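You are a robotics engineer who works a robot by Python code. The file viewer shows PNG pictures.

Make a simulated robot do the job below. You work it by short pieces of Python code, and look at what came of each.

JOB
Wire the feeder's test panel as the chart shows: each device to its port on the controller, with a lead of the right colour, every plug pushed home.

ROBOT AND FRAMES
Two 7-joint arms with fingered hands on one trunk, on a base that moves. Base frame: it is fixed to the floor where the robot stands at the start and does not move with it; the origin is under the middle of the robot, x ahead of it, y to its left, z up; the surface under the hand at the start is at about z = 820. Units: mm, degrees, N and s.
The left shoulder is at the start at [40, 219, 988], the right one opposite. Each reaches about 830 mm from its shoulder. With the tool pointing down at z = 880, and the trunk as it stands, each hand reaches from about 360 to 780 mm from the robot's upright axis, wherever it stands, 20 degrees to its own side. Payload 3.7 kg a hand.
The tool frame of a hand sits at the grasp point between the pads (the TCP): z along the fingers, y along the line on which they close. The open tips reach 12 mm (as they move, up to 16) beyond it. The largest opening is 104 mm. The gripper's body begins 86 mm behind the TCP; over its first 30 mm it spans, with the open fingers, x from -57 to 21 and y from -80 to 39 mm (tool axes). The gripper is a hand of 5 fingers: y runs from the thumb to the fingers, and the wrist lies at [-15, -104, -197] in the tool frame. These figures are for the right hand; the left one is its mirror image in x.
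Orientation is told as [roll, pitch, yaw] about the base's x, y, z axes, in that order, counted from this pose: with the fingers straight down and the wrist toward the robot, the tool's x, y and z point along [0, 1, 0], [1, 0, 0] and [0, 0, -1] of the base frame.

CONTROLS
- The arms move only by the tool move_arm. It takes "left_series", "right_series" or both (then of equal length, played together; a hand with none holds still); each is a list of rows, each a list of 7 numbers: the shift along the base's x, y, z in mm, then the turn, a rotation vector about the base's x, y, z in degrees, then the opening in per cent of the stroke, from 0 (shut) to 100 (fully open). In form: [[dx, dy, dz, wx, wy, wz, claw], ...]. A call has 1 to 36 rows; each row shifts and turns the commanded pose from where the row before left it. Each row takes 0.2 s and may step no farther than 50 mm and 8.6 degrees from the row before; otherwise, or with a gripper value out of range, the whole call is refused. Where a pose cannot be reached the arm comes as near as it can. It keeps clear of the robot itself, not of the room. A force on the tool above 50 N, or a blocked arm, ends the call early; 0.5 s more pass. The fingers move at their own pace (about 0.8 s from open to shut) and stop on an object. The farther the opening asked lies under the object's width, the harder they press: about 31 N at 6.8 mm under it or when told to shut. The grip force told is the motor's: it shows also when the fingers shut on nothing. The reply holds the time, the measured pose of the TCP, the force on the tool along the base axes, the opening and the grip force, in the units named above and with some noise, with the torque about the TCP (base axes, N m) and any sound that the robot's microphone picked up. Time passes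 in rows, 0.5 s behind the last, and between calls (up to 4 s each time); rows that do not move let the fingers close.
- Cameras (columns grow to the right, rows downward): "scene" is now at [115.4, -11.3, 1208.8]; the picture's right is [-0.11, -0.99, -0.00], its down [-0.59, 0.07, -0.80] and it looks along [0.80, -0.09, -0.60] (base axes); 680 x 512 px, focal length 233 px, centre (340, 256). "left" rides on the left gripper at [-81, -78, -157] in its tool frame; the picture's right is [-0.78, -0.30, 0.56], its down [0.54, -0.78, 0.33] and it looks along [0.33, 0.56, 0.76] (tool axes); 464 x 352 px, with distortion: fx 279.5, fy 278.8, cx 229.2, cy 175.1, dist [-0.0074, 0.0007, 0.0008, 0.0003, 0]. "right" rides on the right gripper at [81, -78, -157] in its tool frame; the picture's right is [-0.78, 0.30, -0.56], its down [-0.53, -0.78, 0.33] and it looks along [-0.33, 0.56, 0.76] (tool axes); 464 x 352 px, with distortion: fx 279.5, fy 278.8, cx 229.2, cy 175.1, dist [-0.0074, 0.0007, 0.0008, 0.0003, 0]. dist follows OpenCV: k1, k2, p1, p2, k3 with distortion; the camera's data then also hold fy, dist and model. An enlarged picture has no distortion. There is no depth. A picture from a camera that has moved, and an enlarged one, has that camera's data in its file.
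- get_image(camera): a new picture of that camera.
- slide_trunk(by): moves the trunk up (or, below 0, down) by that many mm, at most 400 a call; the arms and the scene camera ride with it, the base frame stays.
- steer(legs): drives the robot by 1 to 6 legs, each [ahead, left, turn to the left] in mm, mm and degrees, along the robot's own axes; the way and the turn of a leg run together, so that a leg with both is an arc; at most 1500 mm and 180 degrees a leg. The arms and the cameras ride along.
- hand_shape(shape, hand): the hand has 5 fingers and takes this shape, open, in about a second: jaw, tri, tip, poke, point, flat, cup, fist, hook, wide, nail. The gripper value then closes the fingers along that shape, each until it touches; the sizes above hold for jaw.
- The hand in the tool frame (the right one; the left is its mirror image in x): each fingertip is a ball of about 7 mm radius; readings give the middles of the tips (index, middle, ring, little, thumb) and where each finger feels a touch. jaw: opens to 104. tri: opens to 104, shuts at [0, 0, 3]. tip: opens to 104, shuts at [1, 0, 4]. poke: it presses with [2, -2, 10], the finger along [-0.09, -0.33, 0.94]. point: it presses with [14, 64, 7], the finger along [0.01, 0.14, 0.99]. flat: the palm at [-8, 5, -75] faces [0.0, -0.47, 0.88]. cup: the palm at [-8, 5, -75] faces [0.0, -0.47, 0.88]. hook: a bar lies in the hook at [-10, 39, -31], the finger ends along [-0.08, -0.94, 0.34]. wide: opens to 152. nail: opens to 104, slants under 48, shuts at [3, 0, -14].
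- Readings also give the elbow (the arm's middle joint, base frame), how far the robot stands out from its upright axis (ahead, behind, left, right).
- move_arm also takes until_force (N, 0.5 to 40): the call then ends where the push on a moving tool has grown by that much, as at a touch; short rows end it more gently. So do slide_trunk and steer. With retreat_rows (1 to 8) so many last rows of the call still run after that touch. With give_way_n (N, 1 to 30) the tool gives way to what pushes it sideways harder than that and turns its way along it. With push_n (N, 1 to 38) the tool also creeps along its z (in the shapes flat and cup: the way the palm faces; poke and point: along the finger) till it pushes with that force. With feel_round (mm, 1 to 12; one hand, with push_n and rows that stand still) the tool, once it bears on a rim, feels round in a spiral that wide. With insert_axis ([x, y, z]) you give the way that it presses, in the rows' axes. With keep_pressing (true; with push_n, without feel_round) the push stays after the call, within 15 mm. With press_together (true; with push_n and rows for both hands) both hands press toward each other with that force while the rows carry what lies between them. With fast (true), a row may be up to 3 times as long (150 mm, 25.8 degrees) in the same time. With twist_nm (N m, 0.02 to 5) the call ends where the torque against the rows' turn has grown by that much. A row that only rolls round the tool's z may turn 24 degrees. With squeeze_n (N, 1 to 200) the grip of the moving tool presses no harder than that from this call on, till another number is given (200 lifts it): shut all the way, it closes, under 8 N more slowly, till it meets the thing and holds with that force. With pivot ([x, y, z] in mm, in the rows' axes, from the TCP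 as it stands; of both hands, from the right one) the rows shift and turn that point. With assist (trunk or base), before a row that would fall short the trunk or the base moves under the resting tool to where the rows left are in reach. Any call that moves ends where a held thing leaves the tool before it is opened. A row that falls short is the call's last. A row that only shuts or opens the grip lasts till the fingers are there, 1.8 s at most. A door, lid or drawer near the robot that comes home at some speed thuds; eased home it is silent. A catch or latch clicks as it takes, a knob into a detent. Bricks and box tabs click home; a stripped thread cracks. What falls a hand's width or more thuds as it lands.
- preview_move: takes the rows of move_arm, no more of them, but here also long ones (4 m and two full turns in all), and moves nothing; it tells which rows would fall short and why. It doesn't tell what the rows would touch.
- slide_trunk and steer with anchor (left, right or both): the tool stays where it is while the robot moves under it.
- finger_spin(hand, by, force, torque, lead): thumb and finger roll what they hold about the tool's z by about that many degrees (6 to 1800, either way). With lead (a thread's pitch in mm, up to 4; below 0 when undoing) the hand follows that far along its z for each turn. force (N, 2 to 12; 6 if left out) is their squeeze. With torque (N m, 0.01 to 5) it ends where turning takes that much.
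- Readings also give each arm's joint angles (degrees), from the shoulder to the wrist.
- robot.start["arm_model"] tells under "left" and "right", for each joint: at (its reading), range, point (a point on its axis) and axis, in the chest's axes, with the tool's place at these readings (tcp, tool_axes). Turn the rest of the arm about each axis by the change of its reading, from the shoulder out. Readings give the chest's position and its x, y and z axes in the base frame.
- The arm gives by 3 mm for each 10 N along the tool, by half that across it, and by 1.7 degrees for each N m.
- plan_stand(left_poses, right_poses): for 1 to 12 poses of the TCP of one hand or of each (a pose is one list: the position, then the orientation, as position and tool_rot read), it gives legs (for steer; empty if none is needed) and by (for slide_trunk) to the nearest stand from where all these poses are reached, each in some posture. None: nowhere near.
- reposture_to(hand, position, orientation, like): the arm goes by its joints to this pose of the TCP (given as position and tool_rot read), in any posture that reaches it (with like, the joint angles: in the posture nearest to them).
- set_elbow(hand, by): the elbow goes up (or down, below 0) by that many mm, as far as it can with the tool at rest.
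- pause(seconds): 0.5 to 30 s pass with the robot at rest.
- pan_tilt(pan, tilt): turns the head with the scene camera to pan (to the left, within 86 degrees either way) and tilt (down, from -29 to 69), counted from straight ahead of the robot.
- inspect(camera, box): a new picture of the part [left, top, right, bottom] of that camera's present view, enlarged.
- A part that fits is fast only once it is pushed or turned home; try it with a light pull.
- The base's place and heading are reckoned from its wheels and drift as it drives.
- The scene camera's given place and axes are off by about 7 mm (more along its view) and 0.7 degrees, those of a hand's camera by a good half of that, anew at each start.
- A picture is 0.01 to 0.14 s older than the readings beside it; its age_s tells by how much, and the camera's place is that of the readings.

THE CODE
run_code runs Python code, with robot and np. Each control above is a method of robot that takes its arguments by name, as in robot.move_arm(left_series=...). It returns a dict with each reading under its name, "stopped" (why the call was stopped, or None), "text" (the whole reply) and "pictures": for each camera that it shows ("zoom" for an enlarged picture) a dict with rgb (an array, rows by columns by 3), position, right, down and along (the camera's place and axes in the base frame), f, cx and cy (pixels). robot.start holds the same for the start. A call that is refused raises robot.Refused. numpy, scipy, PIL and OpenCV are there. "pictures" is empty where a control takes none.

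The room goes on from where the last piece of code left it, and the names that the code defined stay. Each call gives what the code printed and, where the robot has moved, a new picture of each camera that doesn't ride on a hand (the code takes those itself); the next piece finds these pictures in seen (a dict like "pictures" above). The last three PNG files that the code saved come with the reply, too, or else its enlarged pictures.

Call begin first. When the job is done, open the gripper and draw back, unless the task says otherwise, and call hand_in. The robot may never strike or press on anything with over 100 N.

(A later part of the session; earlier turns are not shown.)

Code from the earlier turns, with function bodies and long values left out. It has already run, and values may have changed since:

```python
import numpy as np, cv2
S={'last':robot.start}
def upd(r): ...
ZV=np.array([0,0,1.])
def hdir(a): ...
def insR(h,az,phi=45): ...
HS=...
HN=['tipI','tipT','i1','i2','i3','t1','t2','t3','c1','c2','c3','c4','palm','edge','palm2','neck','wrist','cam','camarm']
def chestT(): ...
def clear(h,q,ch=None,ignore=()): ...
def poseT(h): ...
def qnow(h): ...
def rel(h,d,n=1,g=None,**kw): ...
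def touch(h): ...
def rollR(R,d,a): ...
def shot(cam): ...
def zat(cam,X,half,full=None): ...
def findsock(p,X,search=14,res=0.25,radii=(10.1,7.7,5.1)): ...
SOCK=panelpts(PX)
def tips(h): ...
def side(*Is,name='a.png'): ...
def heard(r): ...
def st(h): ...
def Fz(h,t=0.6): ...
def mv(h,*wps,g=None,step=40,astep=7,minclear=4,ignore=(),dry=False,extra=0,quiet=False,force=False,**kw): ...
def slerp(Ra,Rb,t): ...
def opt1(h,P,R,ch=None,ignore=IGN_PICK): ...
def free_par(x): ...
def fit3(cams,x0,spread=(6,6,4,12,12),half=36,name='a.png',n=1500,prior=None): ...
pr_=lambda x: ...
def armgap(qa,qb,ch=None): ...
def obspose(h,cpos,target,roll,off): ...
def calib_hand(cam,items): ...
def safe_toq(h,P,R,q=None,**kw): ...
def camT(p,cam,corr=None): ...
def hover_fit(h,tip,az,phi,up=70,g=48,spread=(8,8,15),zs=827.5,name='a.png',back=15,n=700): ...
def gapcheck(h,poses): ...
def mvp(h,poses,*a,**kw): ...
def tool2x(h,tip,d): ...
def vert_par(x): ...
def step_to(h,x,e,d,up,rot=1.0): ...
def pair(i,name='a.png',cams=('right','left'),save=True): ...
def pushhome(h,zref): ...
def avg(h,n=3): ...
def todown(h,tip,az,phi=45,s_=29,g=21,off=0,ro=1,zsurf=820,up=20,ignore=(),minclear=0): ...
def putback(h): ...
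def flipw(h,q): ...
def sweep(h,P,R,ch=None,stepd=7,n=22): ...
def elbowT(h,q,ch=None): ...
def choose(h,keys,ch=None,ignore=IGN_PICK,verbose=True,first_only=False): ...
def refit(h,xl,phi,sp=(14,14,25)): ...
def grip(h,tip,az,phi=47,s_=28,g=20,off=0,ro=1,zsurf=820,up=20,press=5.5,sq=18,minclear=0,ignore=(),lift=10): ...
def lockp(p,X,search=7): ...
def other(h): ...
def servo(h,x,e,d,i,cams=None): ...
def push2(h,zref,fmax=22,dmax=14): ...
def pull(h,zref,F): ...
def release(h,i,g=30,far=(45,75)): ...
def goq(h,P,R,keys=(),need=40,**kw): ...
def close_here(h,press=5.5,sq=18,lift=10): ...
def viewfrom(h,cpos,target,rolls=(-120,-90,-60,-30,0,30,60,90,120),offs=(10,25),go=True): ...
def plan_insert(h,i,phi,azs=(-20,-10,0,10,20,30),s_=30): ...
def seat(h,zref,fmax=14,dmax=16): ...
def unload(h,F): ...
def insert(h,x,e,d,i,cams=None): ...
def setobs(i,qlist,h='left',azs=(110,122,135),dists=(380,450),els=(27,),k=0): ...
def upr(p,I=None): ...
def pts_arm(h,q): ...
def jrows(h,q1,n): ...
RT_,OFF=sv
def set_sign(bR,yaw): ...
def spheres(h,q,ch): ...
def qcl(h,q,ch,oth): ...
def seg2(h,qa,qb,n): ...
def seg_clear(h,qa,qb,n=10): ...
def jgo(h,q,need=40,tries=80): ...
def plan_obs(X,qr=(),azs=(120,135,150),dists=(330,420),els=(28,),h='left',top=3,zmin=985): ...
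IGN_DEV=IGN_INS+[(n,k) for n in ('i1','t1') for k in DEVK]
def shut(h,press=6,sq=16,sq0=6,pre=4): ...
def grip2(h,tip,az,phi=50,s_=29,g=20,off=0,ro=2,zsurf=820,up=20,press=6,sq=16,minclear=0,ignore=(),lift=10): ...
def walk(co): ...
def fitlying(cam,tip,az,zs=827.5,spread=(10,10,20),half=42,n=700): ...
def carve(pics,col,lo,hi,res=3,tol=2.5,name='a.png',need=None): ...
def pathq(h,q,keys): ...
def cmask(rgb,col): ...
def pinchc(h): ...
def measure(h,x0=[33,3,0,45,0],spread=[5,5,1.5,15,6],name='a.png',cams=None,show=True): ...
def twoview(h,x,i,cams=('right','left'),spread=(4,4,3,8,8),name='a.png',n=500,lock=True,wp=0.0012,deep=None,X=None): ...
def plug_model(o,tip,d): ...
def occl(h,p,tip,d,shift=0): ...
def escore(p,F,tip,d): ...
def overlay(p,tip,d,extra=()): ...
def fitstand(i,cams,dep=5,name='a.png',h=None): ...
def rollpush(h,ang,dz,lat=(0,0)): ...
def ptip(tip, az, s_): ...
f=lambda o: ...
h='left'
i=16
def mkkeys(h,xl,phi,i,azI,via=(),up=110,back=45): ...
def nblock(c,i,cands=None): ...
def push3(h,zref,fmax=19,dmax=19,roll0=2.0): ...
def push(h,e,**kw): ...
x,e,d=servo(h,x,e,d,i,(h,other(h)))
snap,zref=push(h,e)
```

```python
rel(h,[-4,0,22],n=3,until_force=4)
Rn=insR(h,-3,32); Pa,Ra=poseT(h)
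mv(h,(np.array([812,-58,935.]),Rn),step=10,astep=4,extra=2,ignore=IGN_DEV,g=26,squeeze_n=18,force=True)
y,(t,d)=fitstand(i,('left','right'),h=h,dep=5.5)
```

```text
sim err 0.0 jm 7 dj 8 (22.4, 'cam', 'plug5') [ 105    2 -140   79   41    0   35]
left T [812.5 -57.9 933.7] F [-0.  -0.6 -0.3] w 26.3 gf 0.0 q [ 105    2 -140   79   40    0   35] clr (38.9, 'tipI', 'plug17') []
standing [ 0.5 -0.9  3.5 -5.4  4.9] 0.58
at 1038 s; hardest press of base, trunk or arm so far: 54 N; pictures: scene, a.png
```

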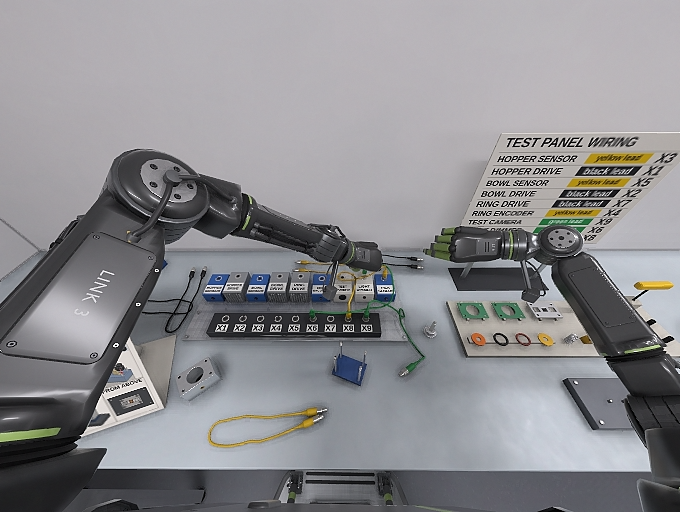

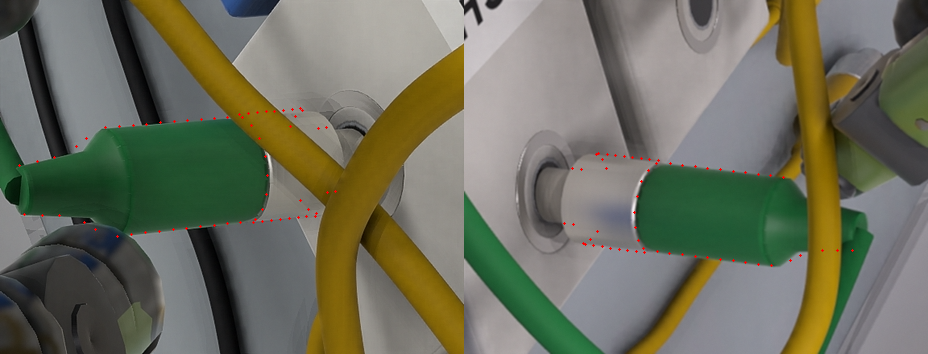

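```python
r=upd(robot.set_elbow(hand='left',by=-90)); st(h)
def goto(h,P,R=None,step=8,uf=4,**kw):
    mv(h,(np.array(P,float),R),step=step,astep=3,extra=0,quiet=True,ignore=IGN_DEV,minclear=0,force=True,**({'until_force':uf} if uf else {}),**kw)
    rel(h,[0,0,0],n=2); ee=np.array(P)-poseT(h)[0]
    if 0.8<np.linalg.norm(ee)<4: rel(h,ee*0.7,n=1); rel(h,[0,0,0],n=1)
goto(h,[820,-62,940],uf=None); goto(h,[829,-62,922]); goto(h,[834.4,-62,905.6]); st(h); print(touch(h))
y,(t,d)=fitstand(i,('left','right'),h=h,dep=3.5)
```

```text
left T [812.3 -58.  933.6] F [-0.8  0.2 -0.4] w 26.3 gf 0.1 q [ 105    2 -140   80   36    0   40] clr (39.1, 'tipI', 'plug17') []
left T [833.9 -62.2 905.6] F [0.2 0.3 1.2] w 28.1 gf 0.0 q [ 100   -1 -142   70   35    4   40] clr (19.9, 'i1', 'plug17') []
None
standing [ 1.   0.   3.8 -5.9  5.5] 0.46
at 1048 s; hardest press of base, trunk or arm so far: 54 N; pictures: scene, a.png
```

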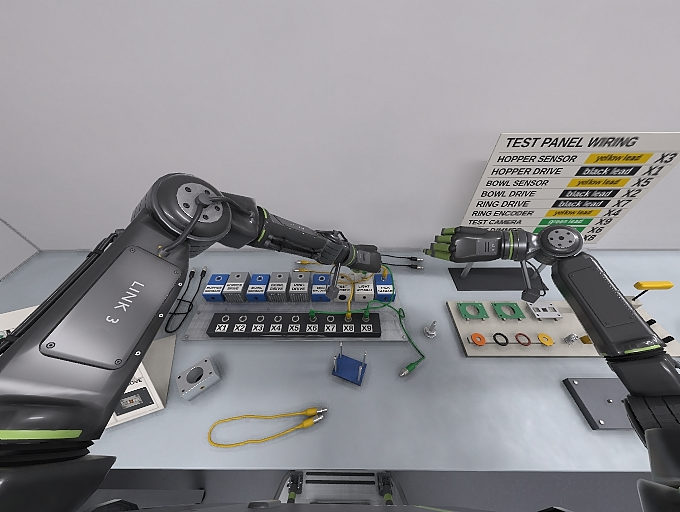

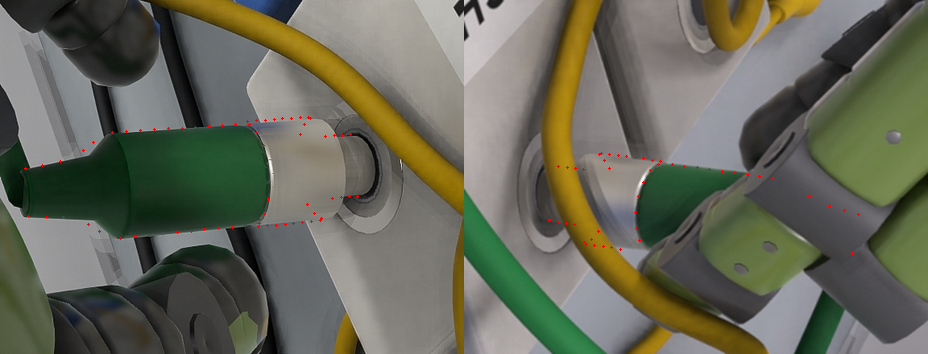

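```python
r=rel(h,[0,0,0],g=0,n=5,squeeze_n=6); w1=r['left_grip_width']; r=rel(h,[0,0,0],g=0,n=3,squeeze_n=20); print(w1,Fz(h,.5),avg(h,1))
rel(h,[-2.6,2.4,0],n=2); rel(h,[0,0,0],n=2); zref=poseT(h)[0][2]+3.7
def push4(h,zref,fmax=24,dmax=17,kroll=0.0):
    P,R=poseT(h); th=-R[:,1]*[1,1,0]; th/=np.linalg.norm(th); fw=R[:,2]*[1,1,0]; fw-=th*(fw@th); fw/=np.linalg.norm(fw)
    F=RT_.T@np.array(S['last'][h+'_wrist_force']); snap=False
    for k in range(16):
        if F[2]>fmax or zref-poseT(h)[0][2]>dmax: break
        lat=th*0.15*(F@th>-2)-fw*0.3*(F@fw<-0.5)
        r=rollpush(h,kroll,1.6,lat[:2]); F=RT_.T@np.array(r[h+'_wrist_force']); snap=any('snap' in s_ for s_ in heard(r)); ti,tt=tips(h)
        print('  push %.1f'%(zref-poseT(h)[0][2]),'F fw %.1f th %.1f z %.1f'%(F@fw,F@th,F[2]),heard(r),'w',r[h+'_grip_width'],r[h+'_gripper_force'],'tx %.1f'%tt[0], '' if not r['stopped'] else r['stopped'][25:70])
        if snap or r['stopped'] or r[h+'_grip_width']<0.8: break
    return snap
snap=push4(h,zref); print(snap); st(h)
y,(t,d)=fitstand(i,('left','right'),h=h,dep=9 if snap else 5)
```

```text
9.3 [-1.4  1.2  0.6] w 6.2 gf 9.1 tips [[-0.8, 7.6, 3.9], [0.4, -13.6, 3.2]] touch [[-0.1, 4.1, 5.2], [2.2, -10.0, 4.9]]
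  push 2.3 F fw -0.8 th -2.2 z 3.7 [] w 4.7 20.3 tx 1.6 
  push 2.4 F fw -0.8 th 0.1 z 4.8 [] w 4.1 20.0 tx 1.6 
  push 2.8 F fw -1.1 th -0.9 z 6.9 [] w 4.1 20.2 tx 1.6 
  push 4.7 F fw -0.4 th -1.1 z 9.1 [] w 4.1 20.0 tx 1.6 
  push 5.2 F fw -1.3 th -1.8 z 12.1 [] w 4.1 19.6 tx 2.1 
  push 5.6 F fw -2.8 th -1.0 z 13.4 [] w 4.1 20.2 tx 2.8 
  push 6.3 F fw -2.5 th -1.7 z 13.8 [] w 4.1 19.7 tx 2.8 
  push 8.1 F fw -2.9 th -0.4 z 16.5 [] w 4.1 20.1 tx 4.1 
  push 16.6 F fw -4.9 th 0.2 z 2.6 [] w 0.2 5.6 tx 0.5 
False
left T [827.5 -58.9 892. ] F [-4.9  0.5  2.6] w 0.2 gf 5.6 q [  97    0 -140   70   34    3   38] clr (10.7, 'tipT', 'dev7') []
standing [ 0.1 -0.7  2.4  5.7 23.8] 0.3
at 1063 s; hardest press of base, trunk or arm so far: 54 N; pictures: scene, a.png
```

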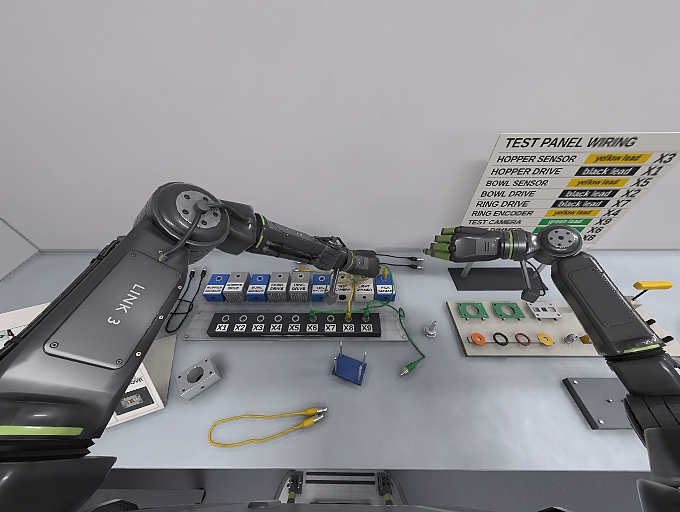

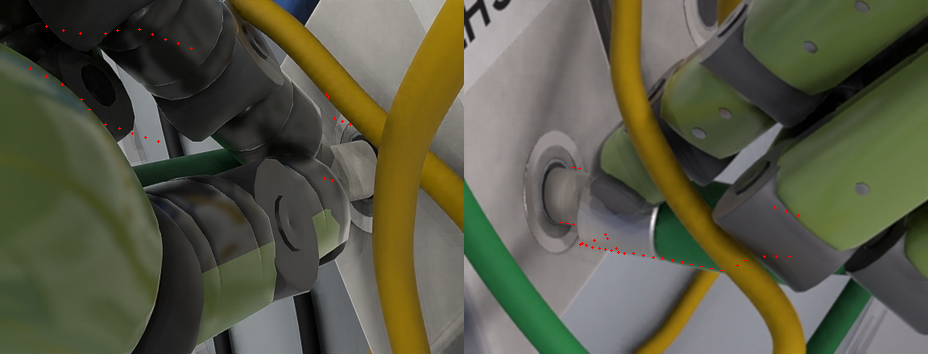

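```python
rel(h,[-6,0,3],n=2); rel(h,[-22,0,50],n=4,until_force=4); st(h)
y,(t,d)=fitstand(i,('left','right'),dep=3.5)
r=upd(robot.hand_shape(shape='tri',hand='right')); print(r['right_grip_width'],r['right_fingertips'])
for g in (40,25,14,0):
    r=rel('right',[0,0,0],g=g,n=2); print(g,r['right_grip_width'],r['right_fingertips'])
rel('right',[0,0,0],g=25)
side(upr(shot('right')),zat('scene',poseT('right')[0],90)['rgb'],name='b.png')
```

```text
left T [823.3 -58.3 894.2] F [-2.3  1.1  0.6] w 0.2 gf 19.8 q [  98    1 -140   72   34    1   37] clr (13.3, 'tipI', 'dev7') []
standing [ 0.2 -0.3  1.3 -8.4 10. ] 0.2
101.8 [[7.3, 55.6, 4.1], [-9.3, 55.9, 3.9], [-25.3, -6.9, -55.6], [-36.9, -7.2, -61.8], [0.3, -58.5, 2.4]]
40 42.2 [[7.9, 27.6, 3.7], [-9.8, 27.6, 3.5], [-25.6, -6.8, -56.4], [-37.6, -8.3, -62.0], [-0.2, -27.9, 3.0]]
25 23.8 [[7.0, 19.3, 4.6], [-9.1, 20.2, 4.0], [-24.7, -7.1, -55.4], [-35.8, -8.1, -62.3], [-0.2, -20.8, 3.1]]
14 13.2 [[7.9, 13.6, 4.3], [-8.8, 14.1, 4.1], [-24.7, -7.1, -55.4], [-35.8, -8.1, -62.3], [-0.1, -14.6, 3.1]]
0 0.0 [[7.7, 5.1, 3.2], [-7.9, 4.5, 2.5], [-24.9, -8.0, -58.9], [-36.1, -7.4, -65.5], [0.6, -1.7, 1.4]]
at 1083 s; hardest press of base, trunk or arm so far: 54 N; pictures: scene, a.png, b.png
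```

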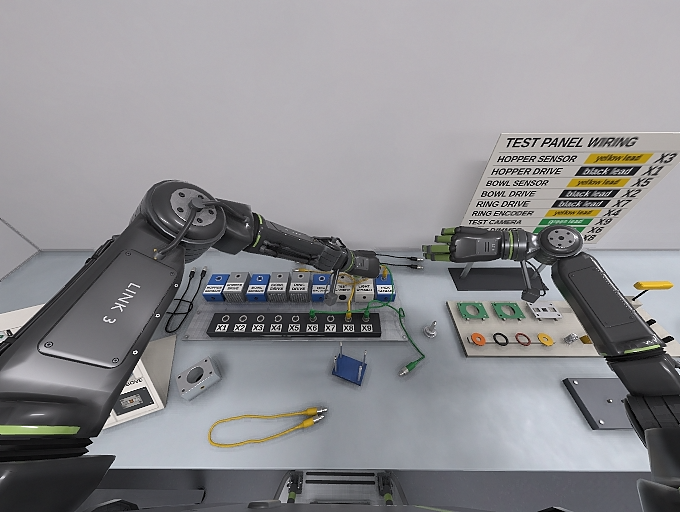

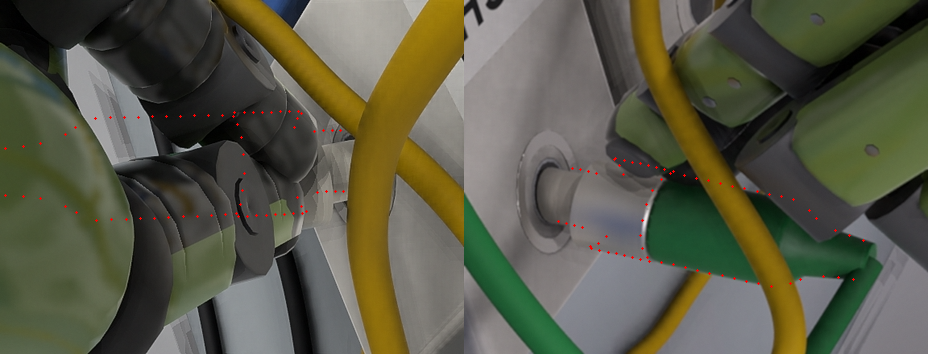

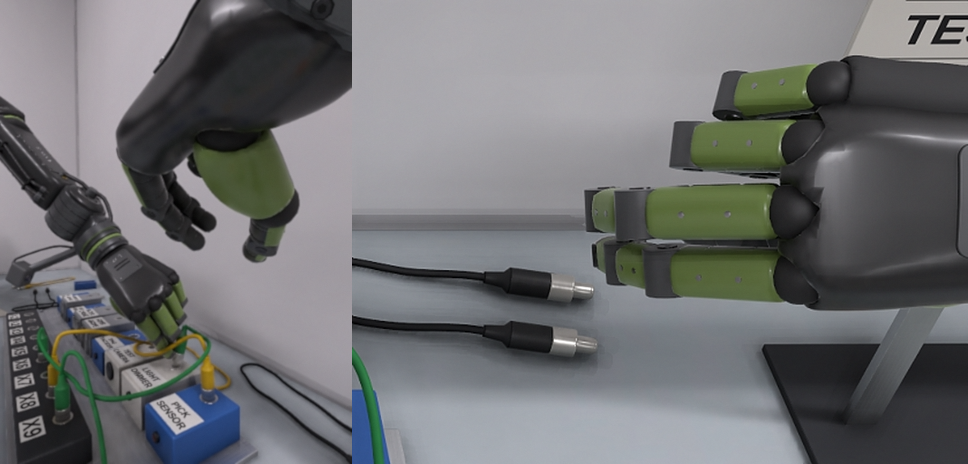

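```python
r=rel(h,[-8,0,2],n=4); print(r['stopped'],Fz(h,.5),poseT(h)[0])
r=rel(h,[-12,0,25],n=5); print(r['stopped'],Fz(h,.5),poseT(h)[0])
y,(t,d)=fitstand(i,('left','right'),dep=3)
```

```text
None [ 1.2 -0.7  0.7] [816.7 -57.9 895.6]
None [-0.4 -0.1  0.3] [805.  -59.6 920.9]
standing [ 0.6 -0.2  0.9 -5.3 15.1] 0.38
at 1093 s; hardest press of base, trunk or arm so far: 54 N; pictures: scene, a.png
```

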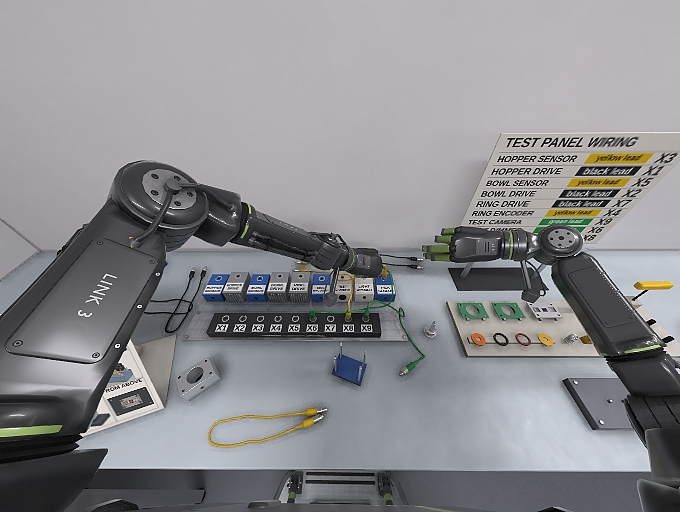

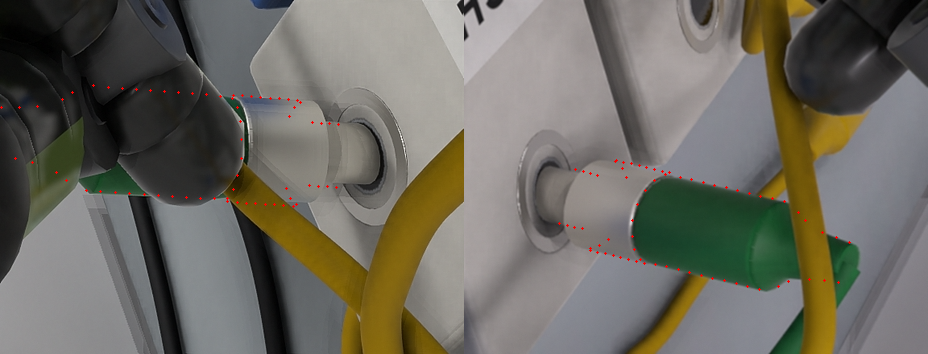

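```python
rel(h,[-15,10,70],n=5)
mv('left',(np.array([740,110,1070.]),None),force=True)
def triR(h,yaw=0,lean=0):
    """fingers down; yaw = direction thumb->fingers; lean tips the wrist back toward the thumb side"""
    y=hdir(yaw); z=-ZV; R=np.array([np.cross(y,z),y,z]).T
    return rollR(R,np.cross(ZV,y),-lean) if lean else R
for yaw in (-30,0,30,60):
    print(yaw,opt1('right',SOCK[i]+[3,-7,34],triR('right',yaw),ignore=IGN_DEV))
z=zat('scene',SOCK[i]+[0,0,20],70); z2=zat('right',SOCK[i]+[0,0,20],70); side(z['rgb'],upr(z2))
```

```text
sim err 0.2 jm 1 dj 47 (118.5, 'tipI', 'plug8') [ 133   34 -146  112  -31    9   98]
left T [ 741.   108.9 1070.4] F [ 0.4  0.3 -0.6] w 0.2 gf 21.0 q [ 134   33 -147  112  -23    8   91] clr (161.7, 'tipI', 'plug5') []
-30 [(25, [63, 13, -71, 75, 24, -90, 85], (27.9, 'c2', 'plug17'))]
0 [(43, [61, 22, -70, 82, 32, -72, 58], (30.1, 'c3', 'plug17'))]
30 [(51, [64, 28, -73, 79, 54, -55, 22], (32.6, 't1', 'plug17'))]
60 [(49, [69, 26, -77, 65, 89, -51, -29], (21.1, 't1', 'plug17'))]
at 1104 s; hardest press of base, trunk or arm so far: 54 N; pictures: scene, a.png
```

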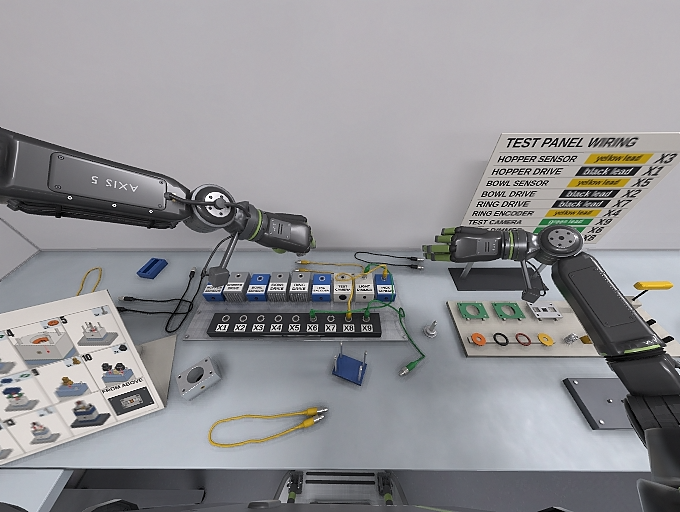

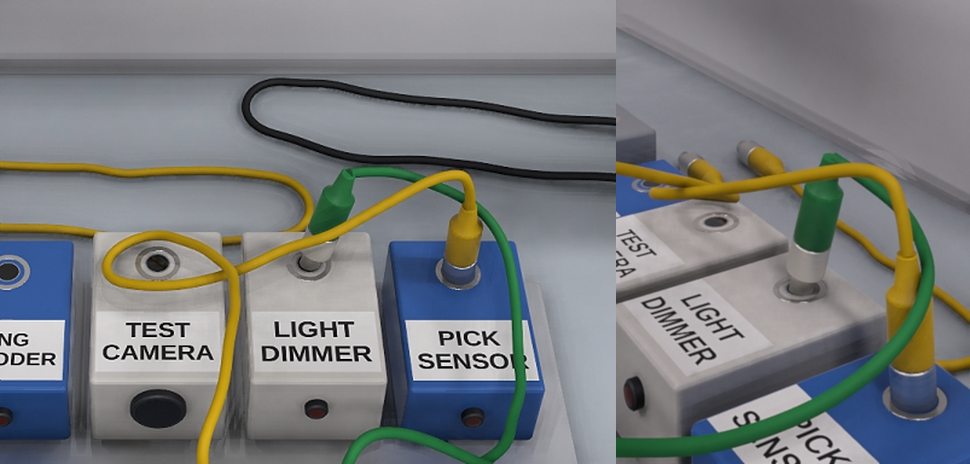

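```python
h='right'; Rt=triR(h,10)
keys=[(SOCK[i]+[3,-14,150],Rt),(SOCK[i]+[3,-8,34],Rt),(SOCK[i]+[0,0,22],Rt)]
q=choose(h,keys,ignore=IGN_DEV); jgo(h,q)
mv(h,(SOCK[i]+[5,-14,85],Rt),g=24,extra=2,ignore=IGN_DEV)
SHIFT={}
for c in ('right','scene'):
    p=zat(c,SOCK[i],26); Y,pk,_=findsock(p,SOCK[i],search=6); print(c,Y-SOCK[i],pk); nblock(c,i)
y,(t,d)=fitstand(i,('right','scene'),dep=2)
```

```text
choose 102 [ 68  25 -59  88  43 -81  42] -> [ 57  22 -65  81  33 -67  45] jm,j6,cl,dj (34, 67, 138, 7)
choose 102 [ 77  28 -73  88  51 -74  48] -> [ 65  25 -79  81  39 -62  53] jm,j6,cl,dj (41, 62, 138, 6)
via [ 66  33 -49  92  75 -67 -46] [56.  27.2]
right T [ 837.9  -71.9 1022.1] F [-0.4  0.9  0.5] w 26.2 gf 0.1 q [ 67  24 -58  88  42 -83  41] clr (106.1, 'tipT', 'plug17') []
sim err 0.0 jm 36 dj 4 (50.3, 'tipT', 'plug17') [ 61  24 -60  86  37 -75  42]
right T [838.5 -74.  957. ] F [ 0.1 -0.6  0.2] w 25.2 gf 0.0 q [ 61  25 -60  86  38 -75  42] clr (50.3, 'tipT', 'plug17') []
right [0.5 1.6 0. ] 0.2654593586921692
  lock right on 15 0.41 [-0.4 -1.7 -0.3]
scene [ 0.3 -0.2  0. ] 0.32239454984664917
  lock scene on 15 0.51 [-0.2  0.2 -0.2]
standing [ 0.  -0.3  0.4 -6.2 14.7] 0.58
at 1122 s; hardest press of base, trunk or arm so far: 54 N; pictures: scene, a.png
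```

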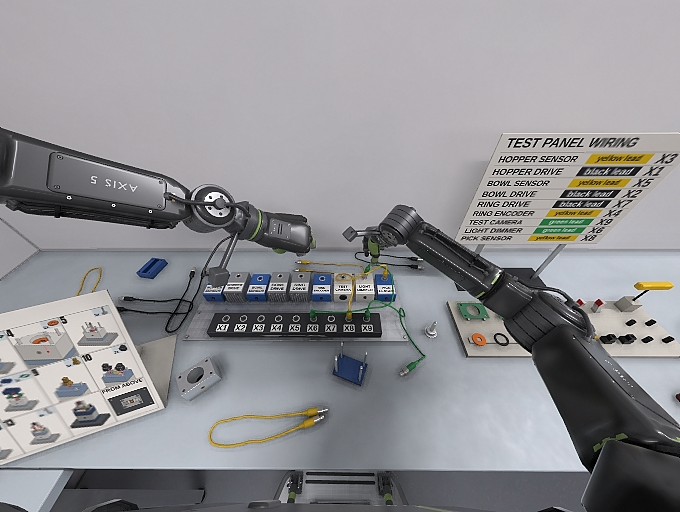

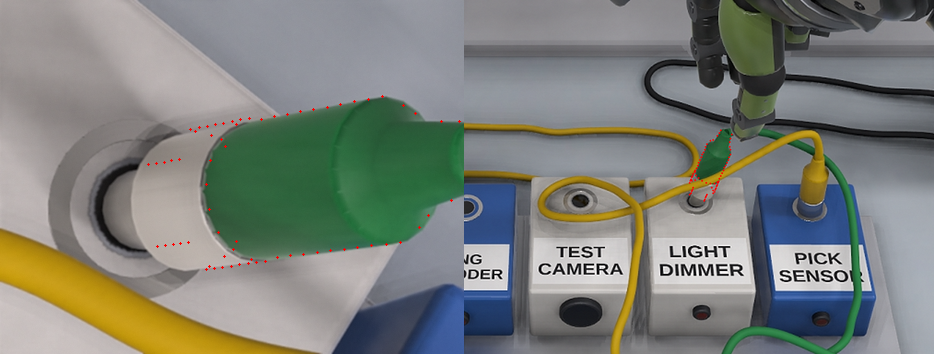

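```python
sh=SHIFT[('right',i)]; yv=Rt[:,1]
axp=lambda hh:t-d*((hh+ (SOCK[i][2]-t[2]))/-d[2])   # axis point at height hh over the socket
goto(h,axp(62)-sh-1.4*yv+[0,0,3],uf=None); goto(h,axp(33)-sh-1.4*yv+[0,0,3],uf=3,step=5); st(h); print(touch(h))
side(upr(zat('right',SOCK[i]+[0,-5,35],38)),zat('scene',SOCK[i]+[0,0,30],50)['rgb'])
```

```text
right T [836.5 -66.6 908.9] F [-0.   0.2  0.6] w 25.8 gf 0.0 q [ 57  23 -62  83  34 -70  43] clr (28.6, 'tipT', 'dev7') []
None
at 1137 s; hardest press of base, trunk or arm so far: 54 N; pictures: scene, a.png
```

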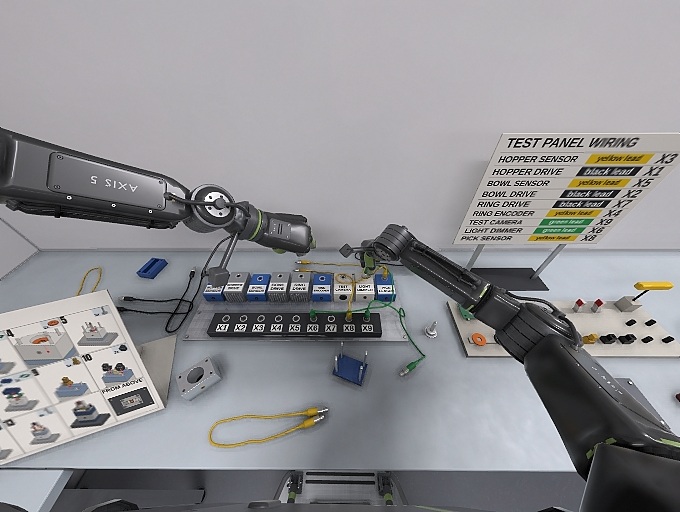

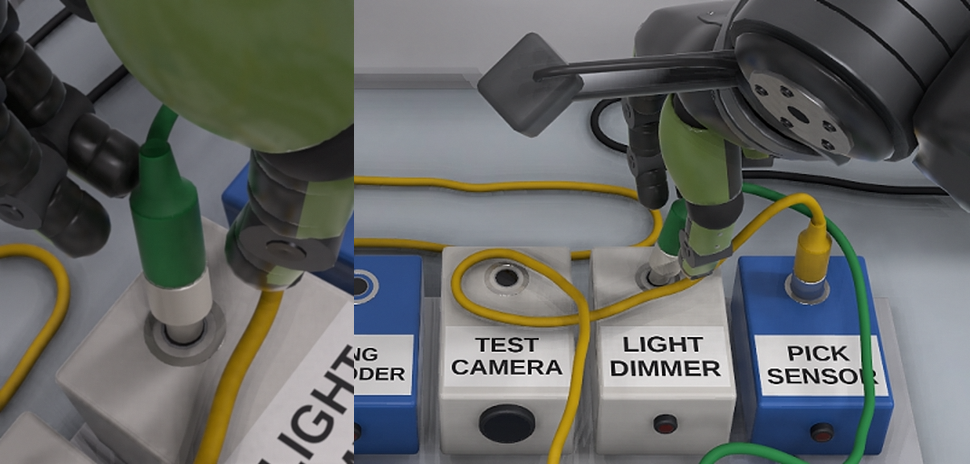

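```python
r=rel(h,[0,0,0],g=0,n=5,squeeze_n=5); print(r['right_grip_width'],touch(h),Fz(h,.5))
r=rel(h,[-3.5,8.5,-1.5],n=6); r=rel(h,[0,0,0],g=0,n=3,squeeze_n=22); print(r['right_grip_width'],r['right_gripper_force'],touch(h),Fz(h,.5),poseT(h)[0])
y,(t,d)=fitstand(i,('right','scene'),dep=3)
```

```text
3.6 [[5.6, 3.9, 4.6], [-6.3, 4.9, 4.2], None, None, [0.1, -7.8, 3.4]] [0.3 0.5 0.1]
0.9 19.4 [None, [-10.4, 7.0, 4.0], None, None, [0.3, -0.8, 2.3]] [-0.1 -0.4 -0.1] [832.3 -56.6 909. ]
standing [ -0.4  -0.4   6.   -3.5 -11.7] 0.16
at 1150 s; hardest press of base, trunk or arm so far: 54 N; pictures: scene, a.png
```

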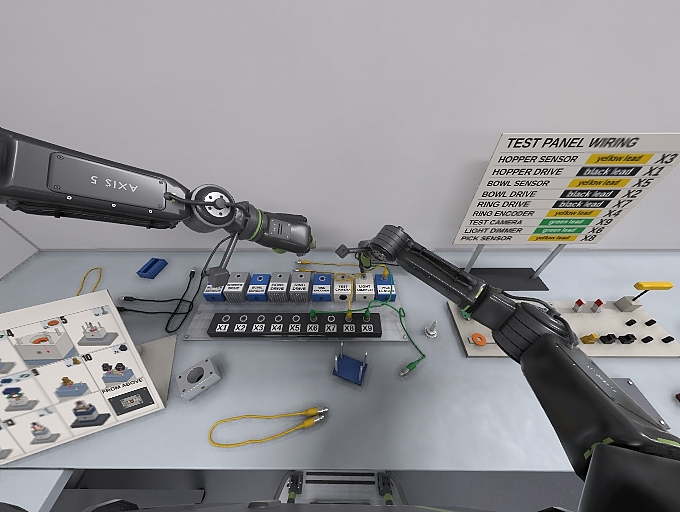

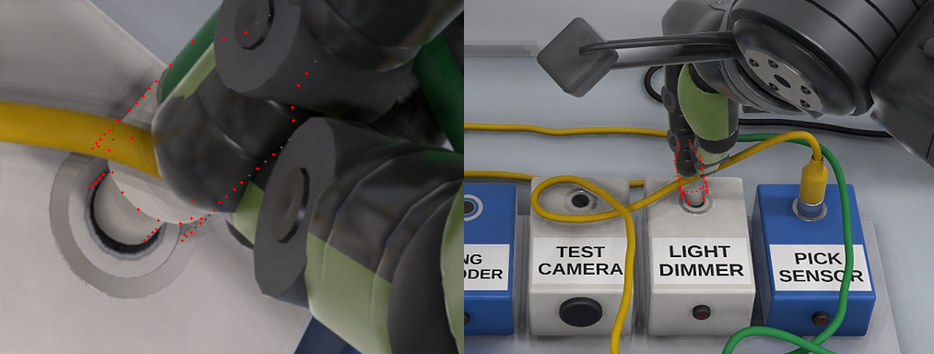

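```python
r=upd(robot.pause(seconds=0.5)); print(r['right_fingertips'],touch(h),r['right_grip_width'],r['right_gripper_force'])
side(upr(zat('right',SOCK[i]+[0,-5,35],38)),zat('scene',SOCK[i]+[0,0,30],40)['rgb'],upr(zat('left',SOCK[i]+[0,0,30],45)))
```

```text
[[8.0, -2.8, 1.7], [-10.1, 3.9, 3.9], [-26.3, -3.8, -65.8], [-37.3, -5.4, -70.9], [-1.1, -2.1, 1.9]] [[6.4, 9.2, -6.1], [-3.4, 9.8, 0.0], None, None, None] 0.0 9.7
at 1157 s; hardest press of base, trunk or arm so far: 54 N; pictures: scene, a.png
```

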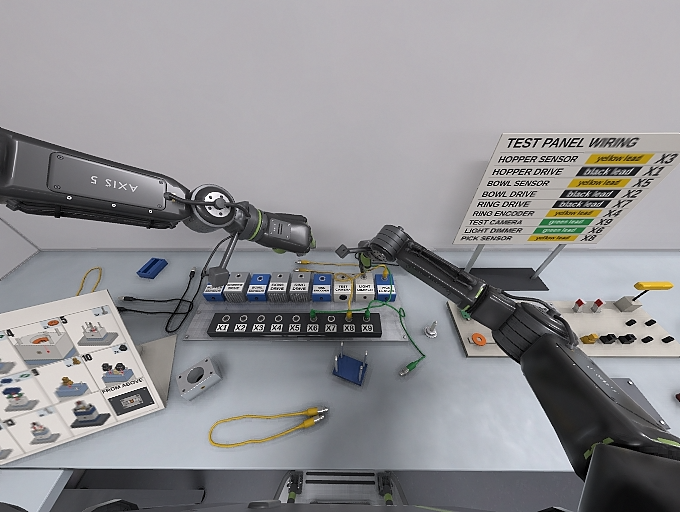

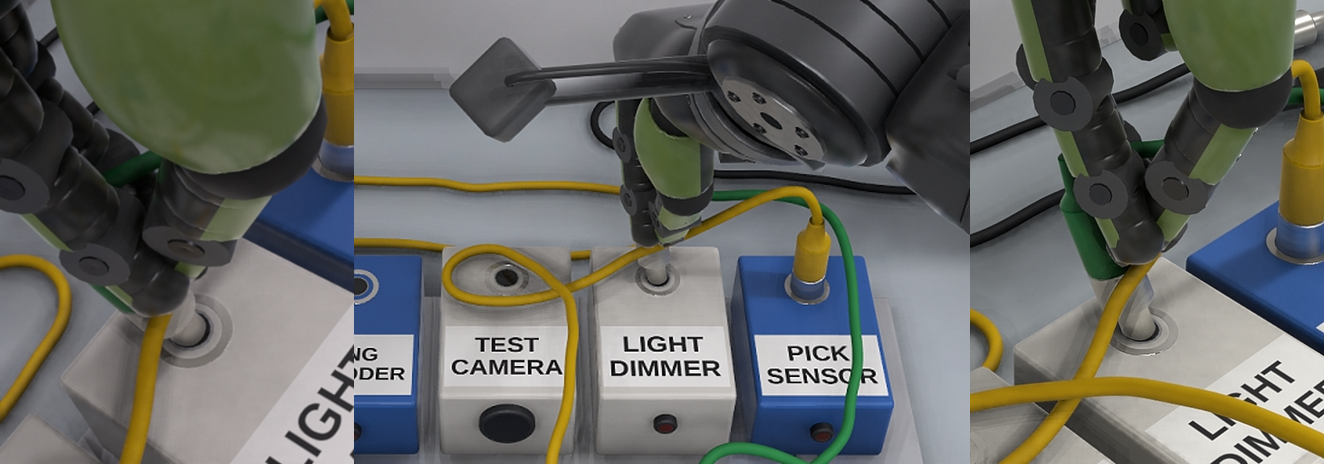

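```python
rel(h,[0,0,0],g=0,n=2,squeeze_n=3)
r=rel(h,[-9,-2.5,0],n=5); print(Fz(h,.5),touch(h),S['last']['right_fingertips'][:2])
side(upr(zat('right',SOCK[i]+[0,-5,35],38)),zat('scene',SOCK[i]+[0,0,30],40)['rgb'],upr(zat('left',SOCK[i]+[0,0,30],45)))
```

```text
[0.6 0.6 0.8] [[7.5, 9.9, -7.5], [-0.4, 16.9, -5.6], None, None, None] [[7.6, -1.8, 3.5], [-8.2, 4.4, 3.6]]
at 1168 s; hardest press of base, trunk or arm so far: 54 N; pictures: scene, a.png
```

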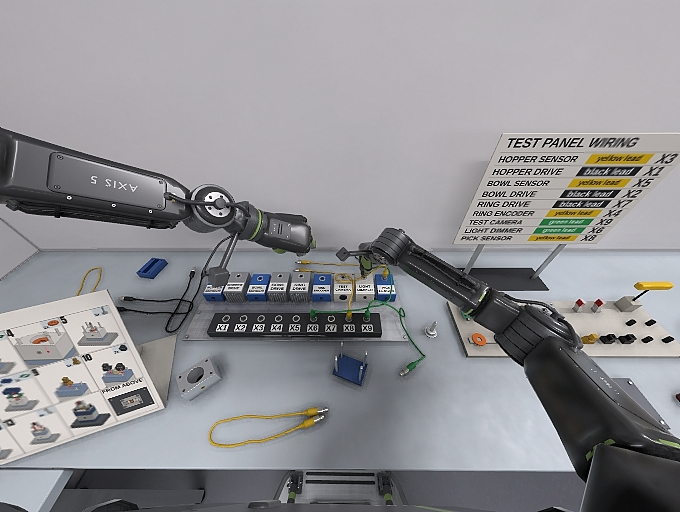

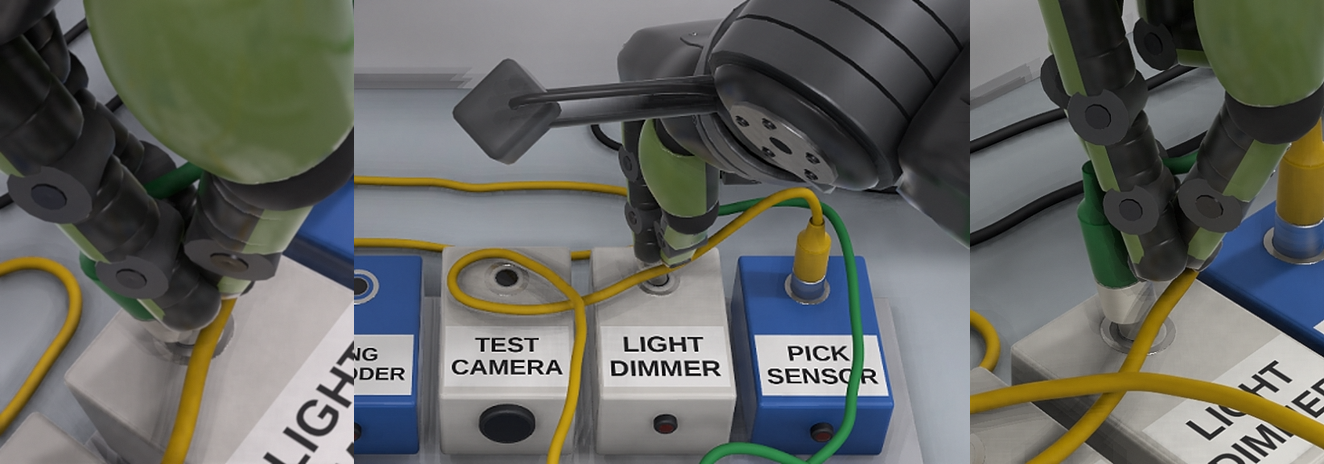

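```python
r=rel(h,[-16,-2.5,0],n=8); 
I1=upr(zat('left',SOCK[i]+[0,0,30],45))
r=rel(h,[0,0,0],g=7,n=2); r=rel(h,[-3,0,0],g=12,n=2); print(Fz(h,.5),touch(h),S['last']['right_fingertips'][:2])
side(I1,upr(zat('right',SOCK[i]+[0,-5,35],38)),upr(zat('left',SOCK[i]+[0,0,30],45)))
```

```text
[ 0.5 -0.2  2.1] [[9.1, 29.2, -6.1], [-1.0, 31.0, -6.6], None, None, None] [[9.0, 14.0, 4.1], [-7.9, 12.9, 3.5]]
at 1181 s; hardest press of base, trunk or arm so far: 54 N; pictures: scene, a.png
```

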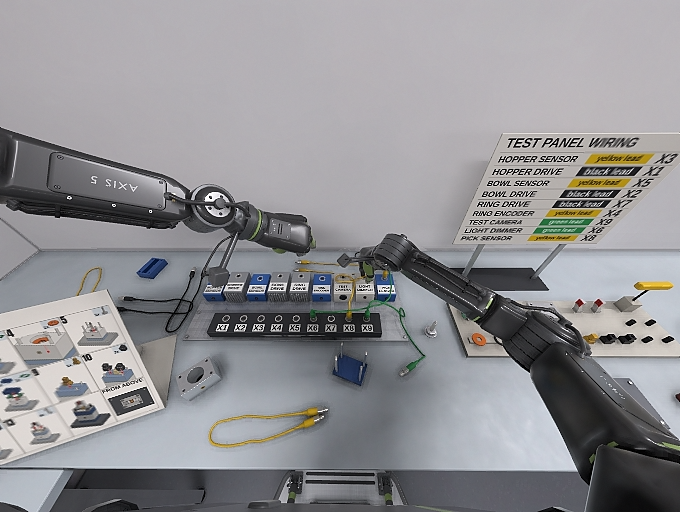

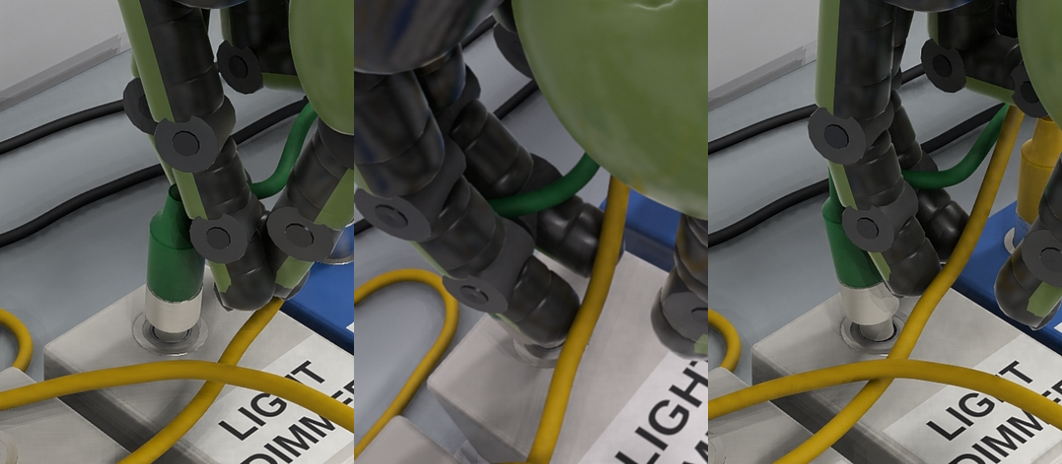

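```python
r=rel(h,[4,0.7,12],n=6); I1=upr(zat('left',SOCK[i]+[0,0,35],50))
r=rel(h,[7,1.2,14],n=7); I2=upr(zat('left',SOCK[i]+[0,0,35],50)); print(Fz(h,.5),touch(h))
side(I1,I2,upr(zat('right',SOCK[i]+[0,-5,45],45)))
```

```text
[ 0.6  0.1 -1.1] None
at 1192 s; hardest press of base, trunk or arm so far: 54 N; pictures: scene, a.png
```

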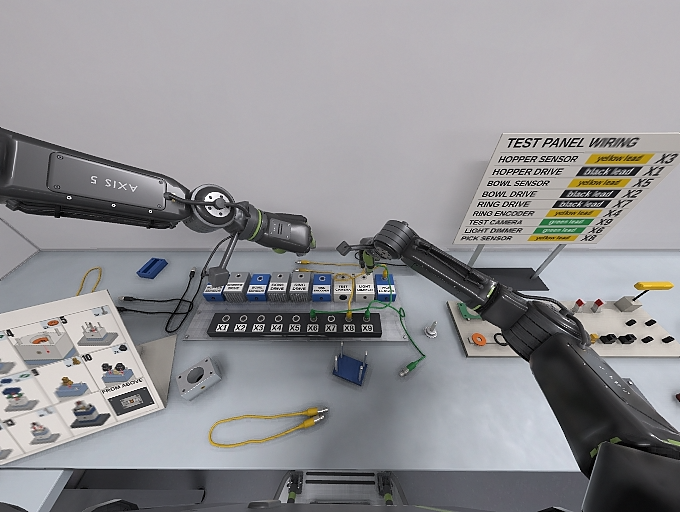

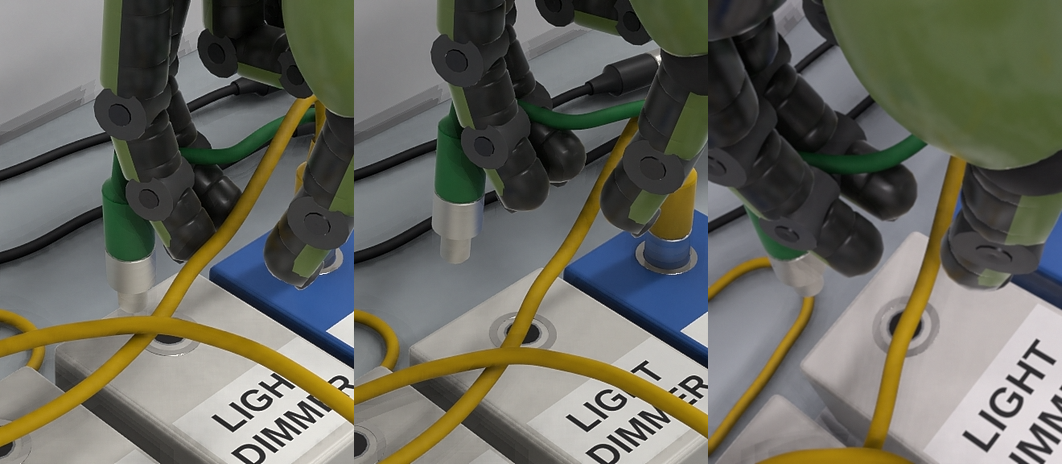

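```python
Pa,Ra=poseT('right')
xs,ov=fit3(('left','right'),list(Pa+Ra@[3,33,36])+[0,-88],spread=(8,8,6,180,8),name='a.png',n=2500)
tS,dS=free_par(xs); tl=Ra.T@(tS-Pa); dl=Ra.T@dS; print('in right tool',tl,dl)
def sphere_gap(qa,qb,ch=None,skip=('tipI','tipT','i1','t1')):
    ch=ch or chestT(); A,ra,na=spheres('left',qa,ch); B,rb,nb=spheres('right',qb,ch)
    D=np.linalg.norm(A[:,None]-B[None],axis=2)-ra[:,None]-rb[None]
    for a_,n1 in enumerate(na):
        for b_,n2 in enumerate(nb):
            if n1 in skip and n2 in skip: D[a_,b_]=1e9
    a_,b_=np.unravel_index(np.argmin(D),D.shape); return round(float(D[a_,b_])),na[a_],nb[b_]
print(list(zip(HN,HS.tolist())))
for X in ([680,40,1040],[720,40,1060]):
  for yaw,azl in ((60,-30),(45,-45),(75,-15)):
    Rr_=triR('right',yaw); Pr_=np.array(X)-Rr_@tl
    o1=opt1('right',Pr_,Rr_); Rl_=insR('left',azl,85); Pl_=np.array(X)+ZV*16-Rl_@[0,0,3.4]; o2=opt1('left',Pl_,Rl_)
    print(X,yaw,azl,o1,o2,sphere_gap(o2[0][1],o1[0][1]) if o1 and o2 else None)
```

```text
fit3 [855.3 -48.6 896.8  -6.8 -83.1] 0.32
in right tool [ 4.7 40.5 37.4] [-0.   0.1  1. ]
[('tipI', [0.0, 20.0, 3.0, 7.0]), ('tipT', [0.0, -20.0, 3.0, 7.0]), ('i1', [3.0, 30.0, -20.0, 9.0]), ('i2', [6.0, 38.0, -45.0, 10.0]), ('i3', [8.0, 25.0, -75.0, 13.0]), ('t1', [0.0, -27.0, -20.0, 10.0]), ('t2', [0.0, -38.0, -50.0, 14.0]), ('t3', [0.0, -38.0, -85.0, 18.0]), ('c1', [-11.0, 24.0, -37.0, 9.0]), ('c2', [-28.0, 20.0, -42.0, 9.0]), ('c3', [-44.0, 16.0, -46.0, 8.5]), ('c4', [-37.0, -8.0, -60.0, 8.0]), ('palm', [-17.0, 0.0, -85.0, 28.0]), ('edge', [-42.0, 5.0, -85.0, 16.0]), ('palm2', [-17.0, -30.0, -115.0, 38.0]), ('neck', [-15.0, -60.0, -140.0, 36.0]), ('wrist', [-15.0, -104.0, -197.0, 50.0]), ('cam', [86.0, -86.0, -168.0, 28.0]), ('camarm', [45.0, -92.0, -178.0, 15.0])]
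[680, 40, 1040] 60 -30 [(29, [73, 32, -61, 115, 73, -78, 17], (152.3, 'tipT', 'post1'))] [(18, [29, 51, -50, 126, 88, -15, -120], (85.2, 'fore', 'sign'))] (33, 'c1', 'tipI')
[680, 40, 1040] 45 -45 [(23, [76, 31, -66, 121, 64, -82, 39], (147.4, 'tipT', 'post1'))] [(29, [15, 26, -16, 115, 100, -62, -141], (75.5, 'fore', 'table'))] (30, 'c2', 'i1')
[680, 40, 1040] 75 -15 [(37, [72, 31, -60, 107, 84, -77, -4], (158.8, 'tipT', 'post1'))] [(11, [19, 42, -44, 133, 21, -25, -64], (102.9, 'fore', 'sign'))] (22, 'c2', 'i1')
[720, 40, 1060] 60 -30 [(39, [82, 31, -68, 105, 80, -73, 12], (181.6, 'tipT', 'plug7'))] [(25, [30, 43, -41, 119, 91, -26, -122], (71.3, 'fore', 'sign'))] (25, 'c1', 'tipI')
[720, 40, 1060] 45 -45 [(33, [78, 29, -64, 111, 67, -81, 32], (180.1, 'tipT', 'post1'))] [(32, [23, 24, -17, 107, 101, -64, -140], (71.5, 'fore', 'alu'))] (33, 'c1', 'tipI')
[720, 40, 1060] 75 -15 [(46, [85, 31, -72, 97, 94, -69, -11], (164.7, 'fore', 'chart'))] [(16, [28, 41, -46, 128, 29, -26, -65], (82.0, 'fore', 'sign'))] (28, 'c1', 'tipI')
at 1197 s; hardest press of base, trunk or arm so far: 54 N; pictures: a.png
```

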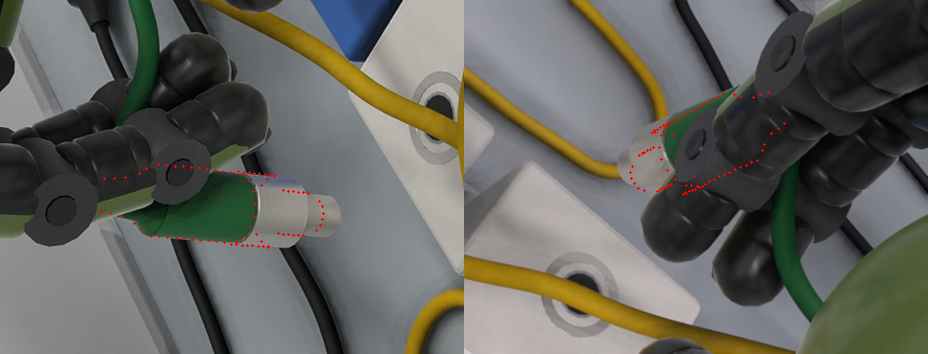

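```python
X=np.array([720,40,1060.]); Rr_=triR('right',60); Pr_=X-Rr_@[3,40,39]
Rl_=insR('left',-30,85); Pl_=X+ZV*16-Rl_@[0,0,3.4]
keys=[(Pl_-hdir(-30)*70+[0,25,-10],Rl_),(Pl_,Rl_),(Pl_-ZV*50,Rl_)]
q=choose('left',keys); jgo('left',q); rel('left',[0,0,0],g=30,squeeze_n=18)
Pa,Ra=poseT('right')
mv('right',(Pa+[5,-10,60],Ra),(np.array([800,-100,1090.]),slerp(Ra,Rr_,0.3)),(Pr_,Rr_),step=25,astep=5,extra=2)
side(upr(shot('left')),zat('scene',[[690,-150,860],[860,120,860],X+[0,0,60]],10)['rgb'])
```

```text
choose 85 [   6   51  -21  129  103  -31 -136] -> [  20   38  -36  114   96  -29 -137] jm,j6,cl,dj (15, 29, 72, 15)
choose 84 [ 101   65 -135  129 -108  -25   92] -> [  90   47 -126  114  -96  -29   84] jm,j6,cl,dj (12, 24, 80, 10)
Traceback (most recent call last):
  File "code222", line 4, in <module>
    q=choose('left',keys); jgo('left',q); rel('left',[0,0,0],g=30,squeeze_n=18)
                           ~~~^^^^^^^^^^
  File "code139", line 30, in jgo
    if e0[0]<24: raise RuntimeError('start too near: %s'%(clear(h,q0),))
                 ^^^^^^^^^^^^^^^^^^^^^^^^^^^^^^^^^^^^^^^^^^^^^^^^^^^^^^^
RuntimeError: start too near: (161.7, 'tipI', 'plug5')
at 1197 s; hardest press of base, trunk or arm so far: 54 N; pictures: none, as the robot has not moved
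```

```python
print(armgap(qnow('left'),qnow('right')))
rel('left',[-20,70,-10],n=3); st('left'); print(armgap(qnow('left'),qnow('right')))
q=choose('left',keys); jgo('left',q); rel('left',[0,0,0],g=30,squeeze_n=18)
Pa,Ra=poseT('right')
mv('right',(Pa+[5,-10,60],Ra),(np.array([800,-100,1090.]),slerp(Ra,Rr_,0.3)),(Pr_,Rr_),step=25,astep=5,extra=2)
side(upr(shot('left')),zat('scene',[[690,-150,860],[860,120,860],X+[0,0,60]],10)['rgb'])
```

```text
(27, 'i2', 'cam')
left T [ 720.5  179.6 1061.6] F [ 0.3 -1.  -0.6] w 0.2 gf 19.9 q [ 135   49 -148  116  -43   16   99] clr (159.6, 'tipI', 'plug5') []
(98, 'i2', 'cam')
choose 85 [   7   51  -21  130  104  -30 -136] -> [  21   39  -37  115   96  -29 -136] jm,j6,cl,dj (14, 29, 71, 15)
choose 84 [ 102   65 -135  130 -108  -25   92] -> [  90   47 -126  115  -96  -29   84] jm,j6,cl,dj (12, 23, 80, 10)
via [ 92  77 -99 116  32 -13 -30] [50.  64.2]
left T [ 655.2  102.8 1066.6] F [ 0.2  0.6 -0.3] w 0.2 gf 19.9 q [  22   65  -42  130  126  -15 -152] clr (104.5, 'fore', 'sign') []
Traceback (most recent call last):
  File "code223", line 3, in <module>
    q=choose('left',keys); jgo('left',q); rel('left',[0,0,0],g=30,squeeze_n=18)
                           ~~~^^^^^^^^^^
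  File "code139", line 44, in jgo
    ex(q); st(h)
    ~~^^^
  File "code139", line 26, in ex
    if r.get('stopped') or np.abs(qnow(h)-q).max()>14: st(h); raise RuntimeError('reposture ended off: %s'%r.get('stopped'))
                                                              ^^^^^^^^^^^^^^^^^^^^^^^^^^^^^^^^^^^^^^^^^^^^^^^^^^^^^^^^^^^^^^
RuntimeError: reposture ended off: None
at 1210 s; hardest press of base, trunk or arm so far: 54 N; pictures: scene
```

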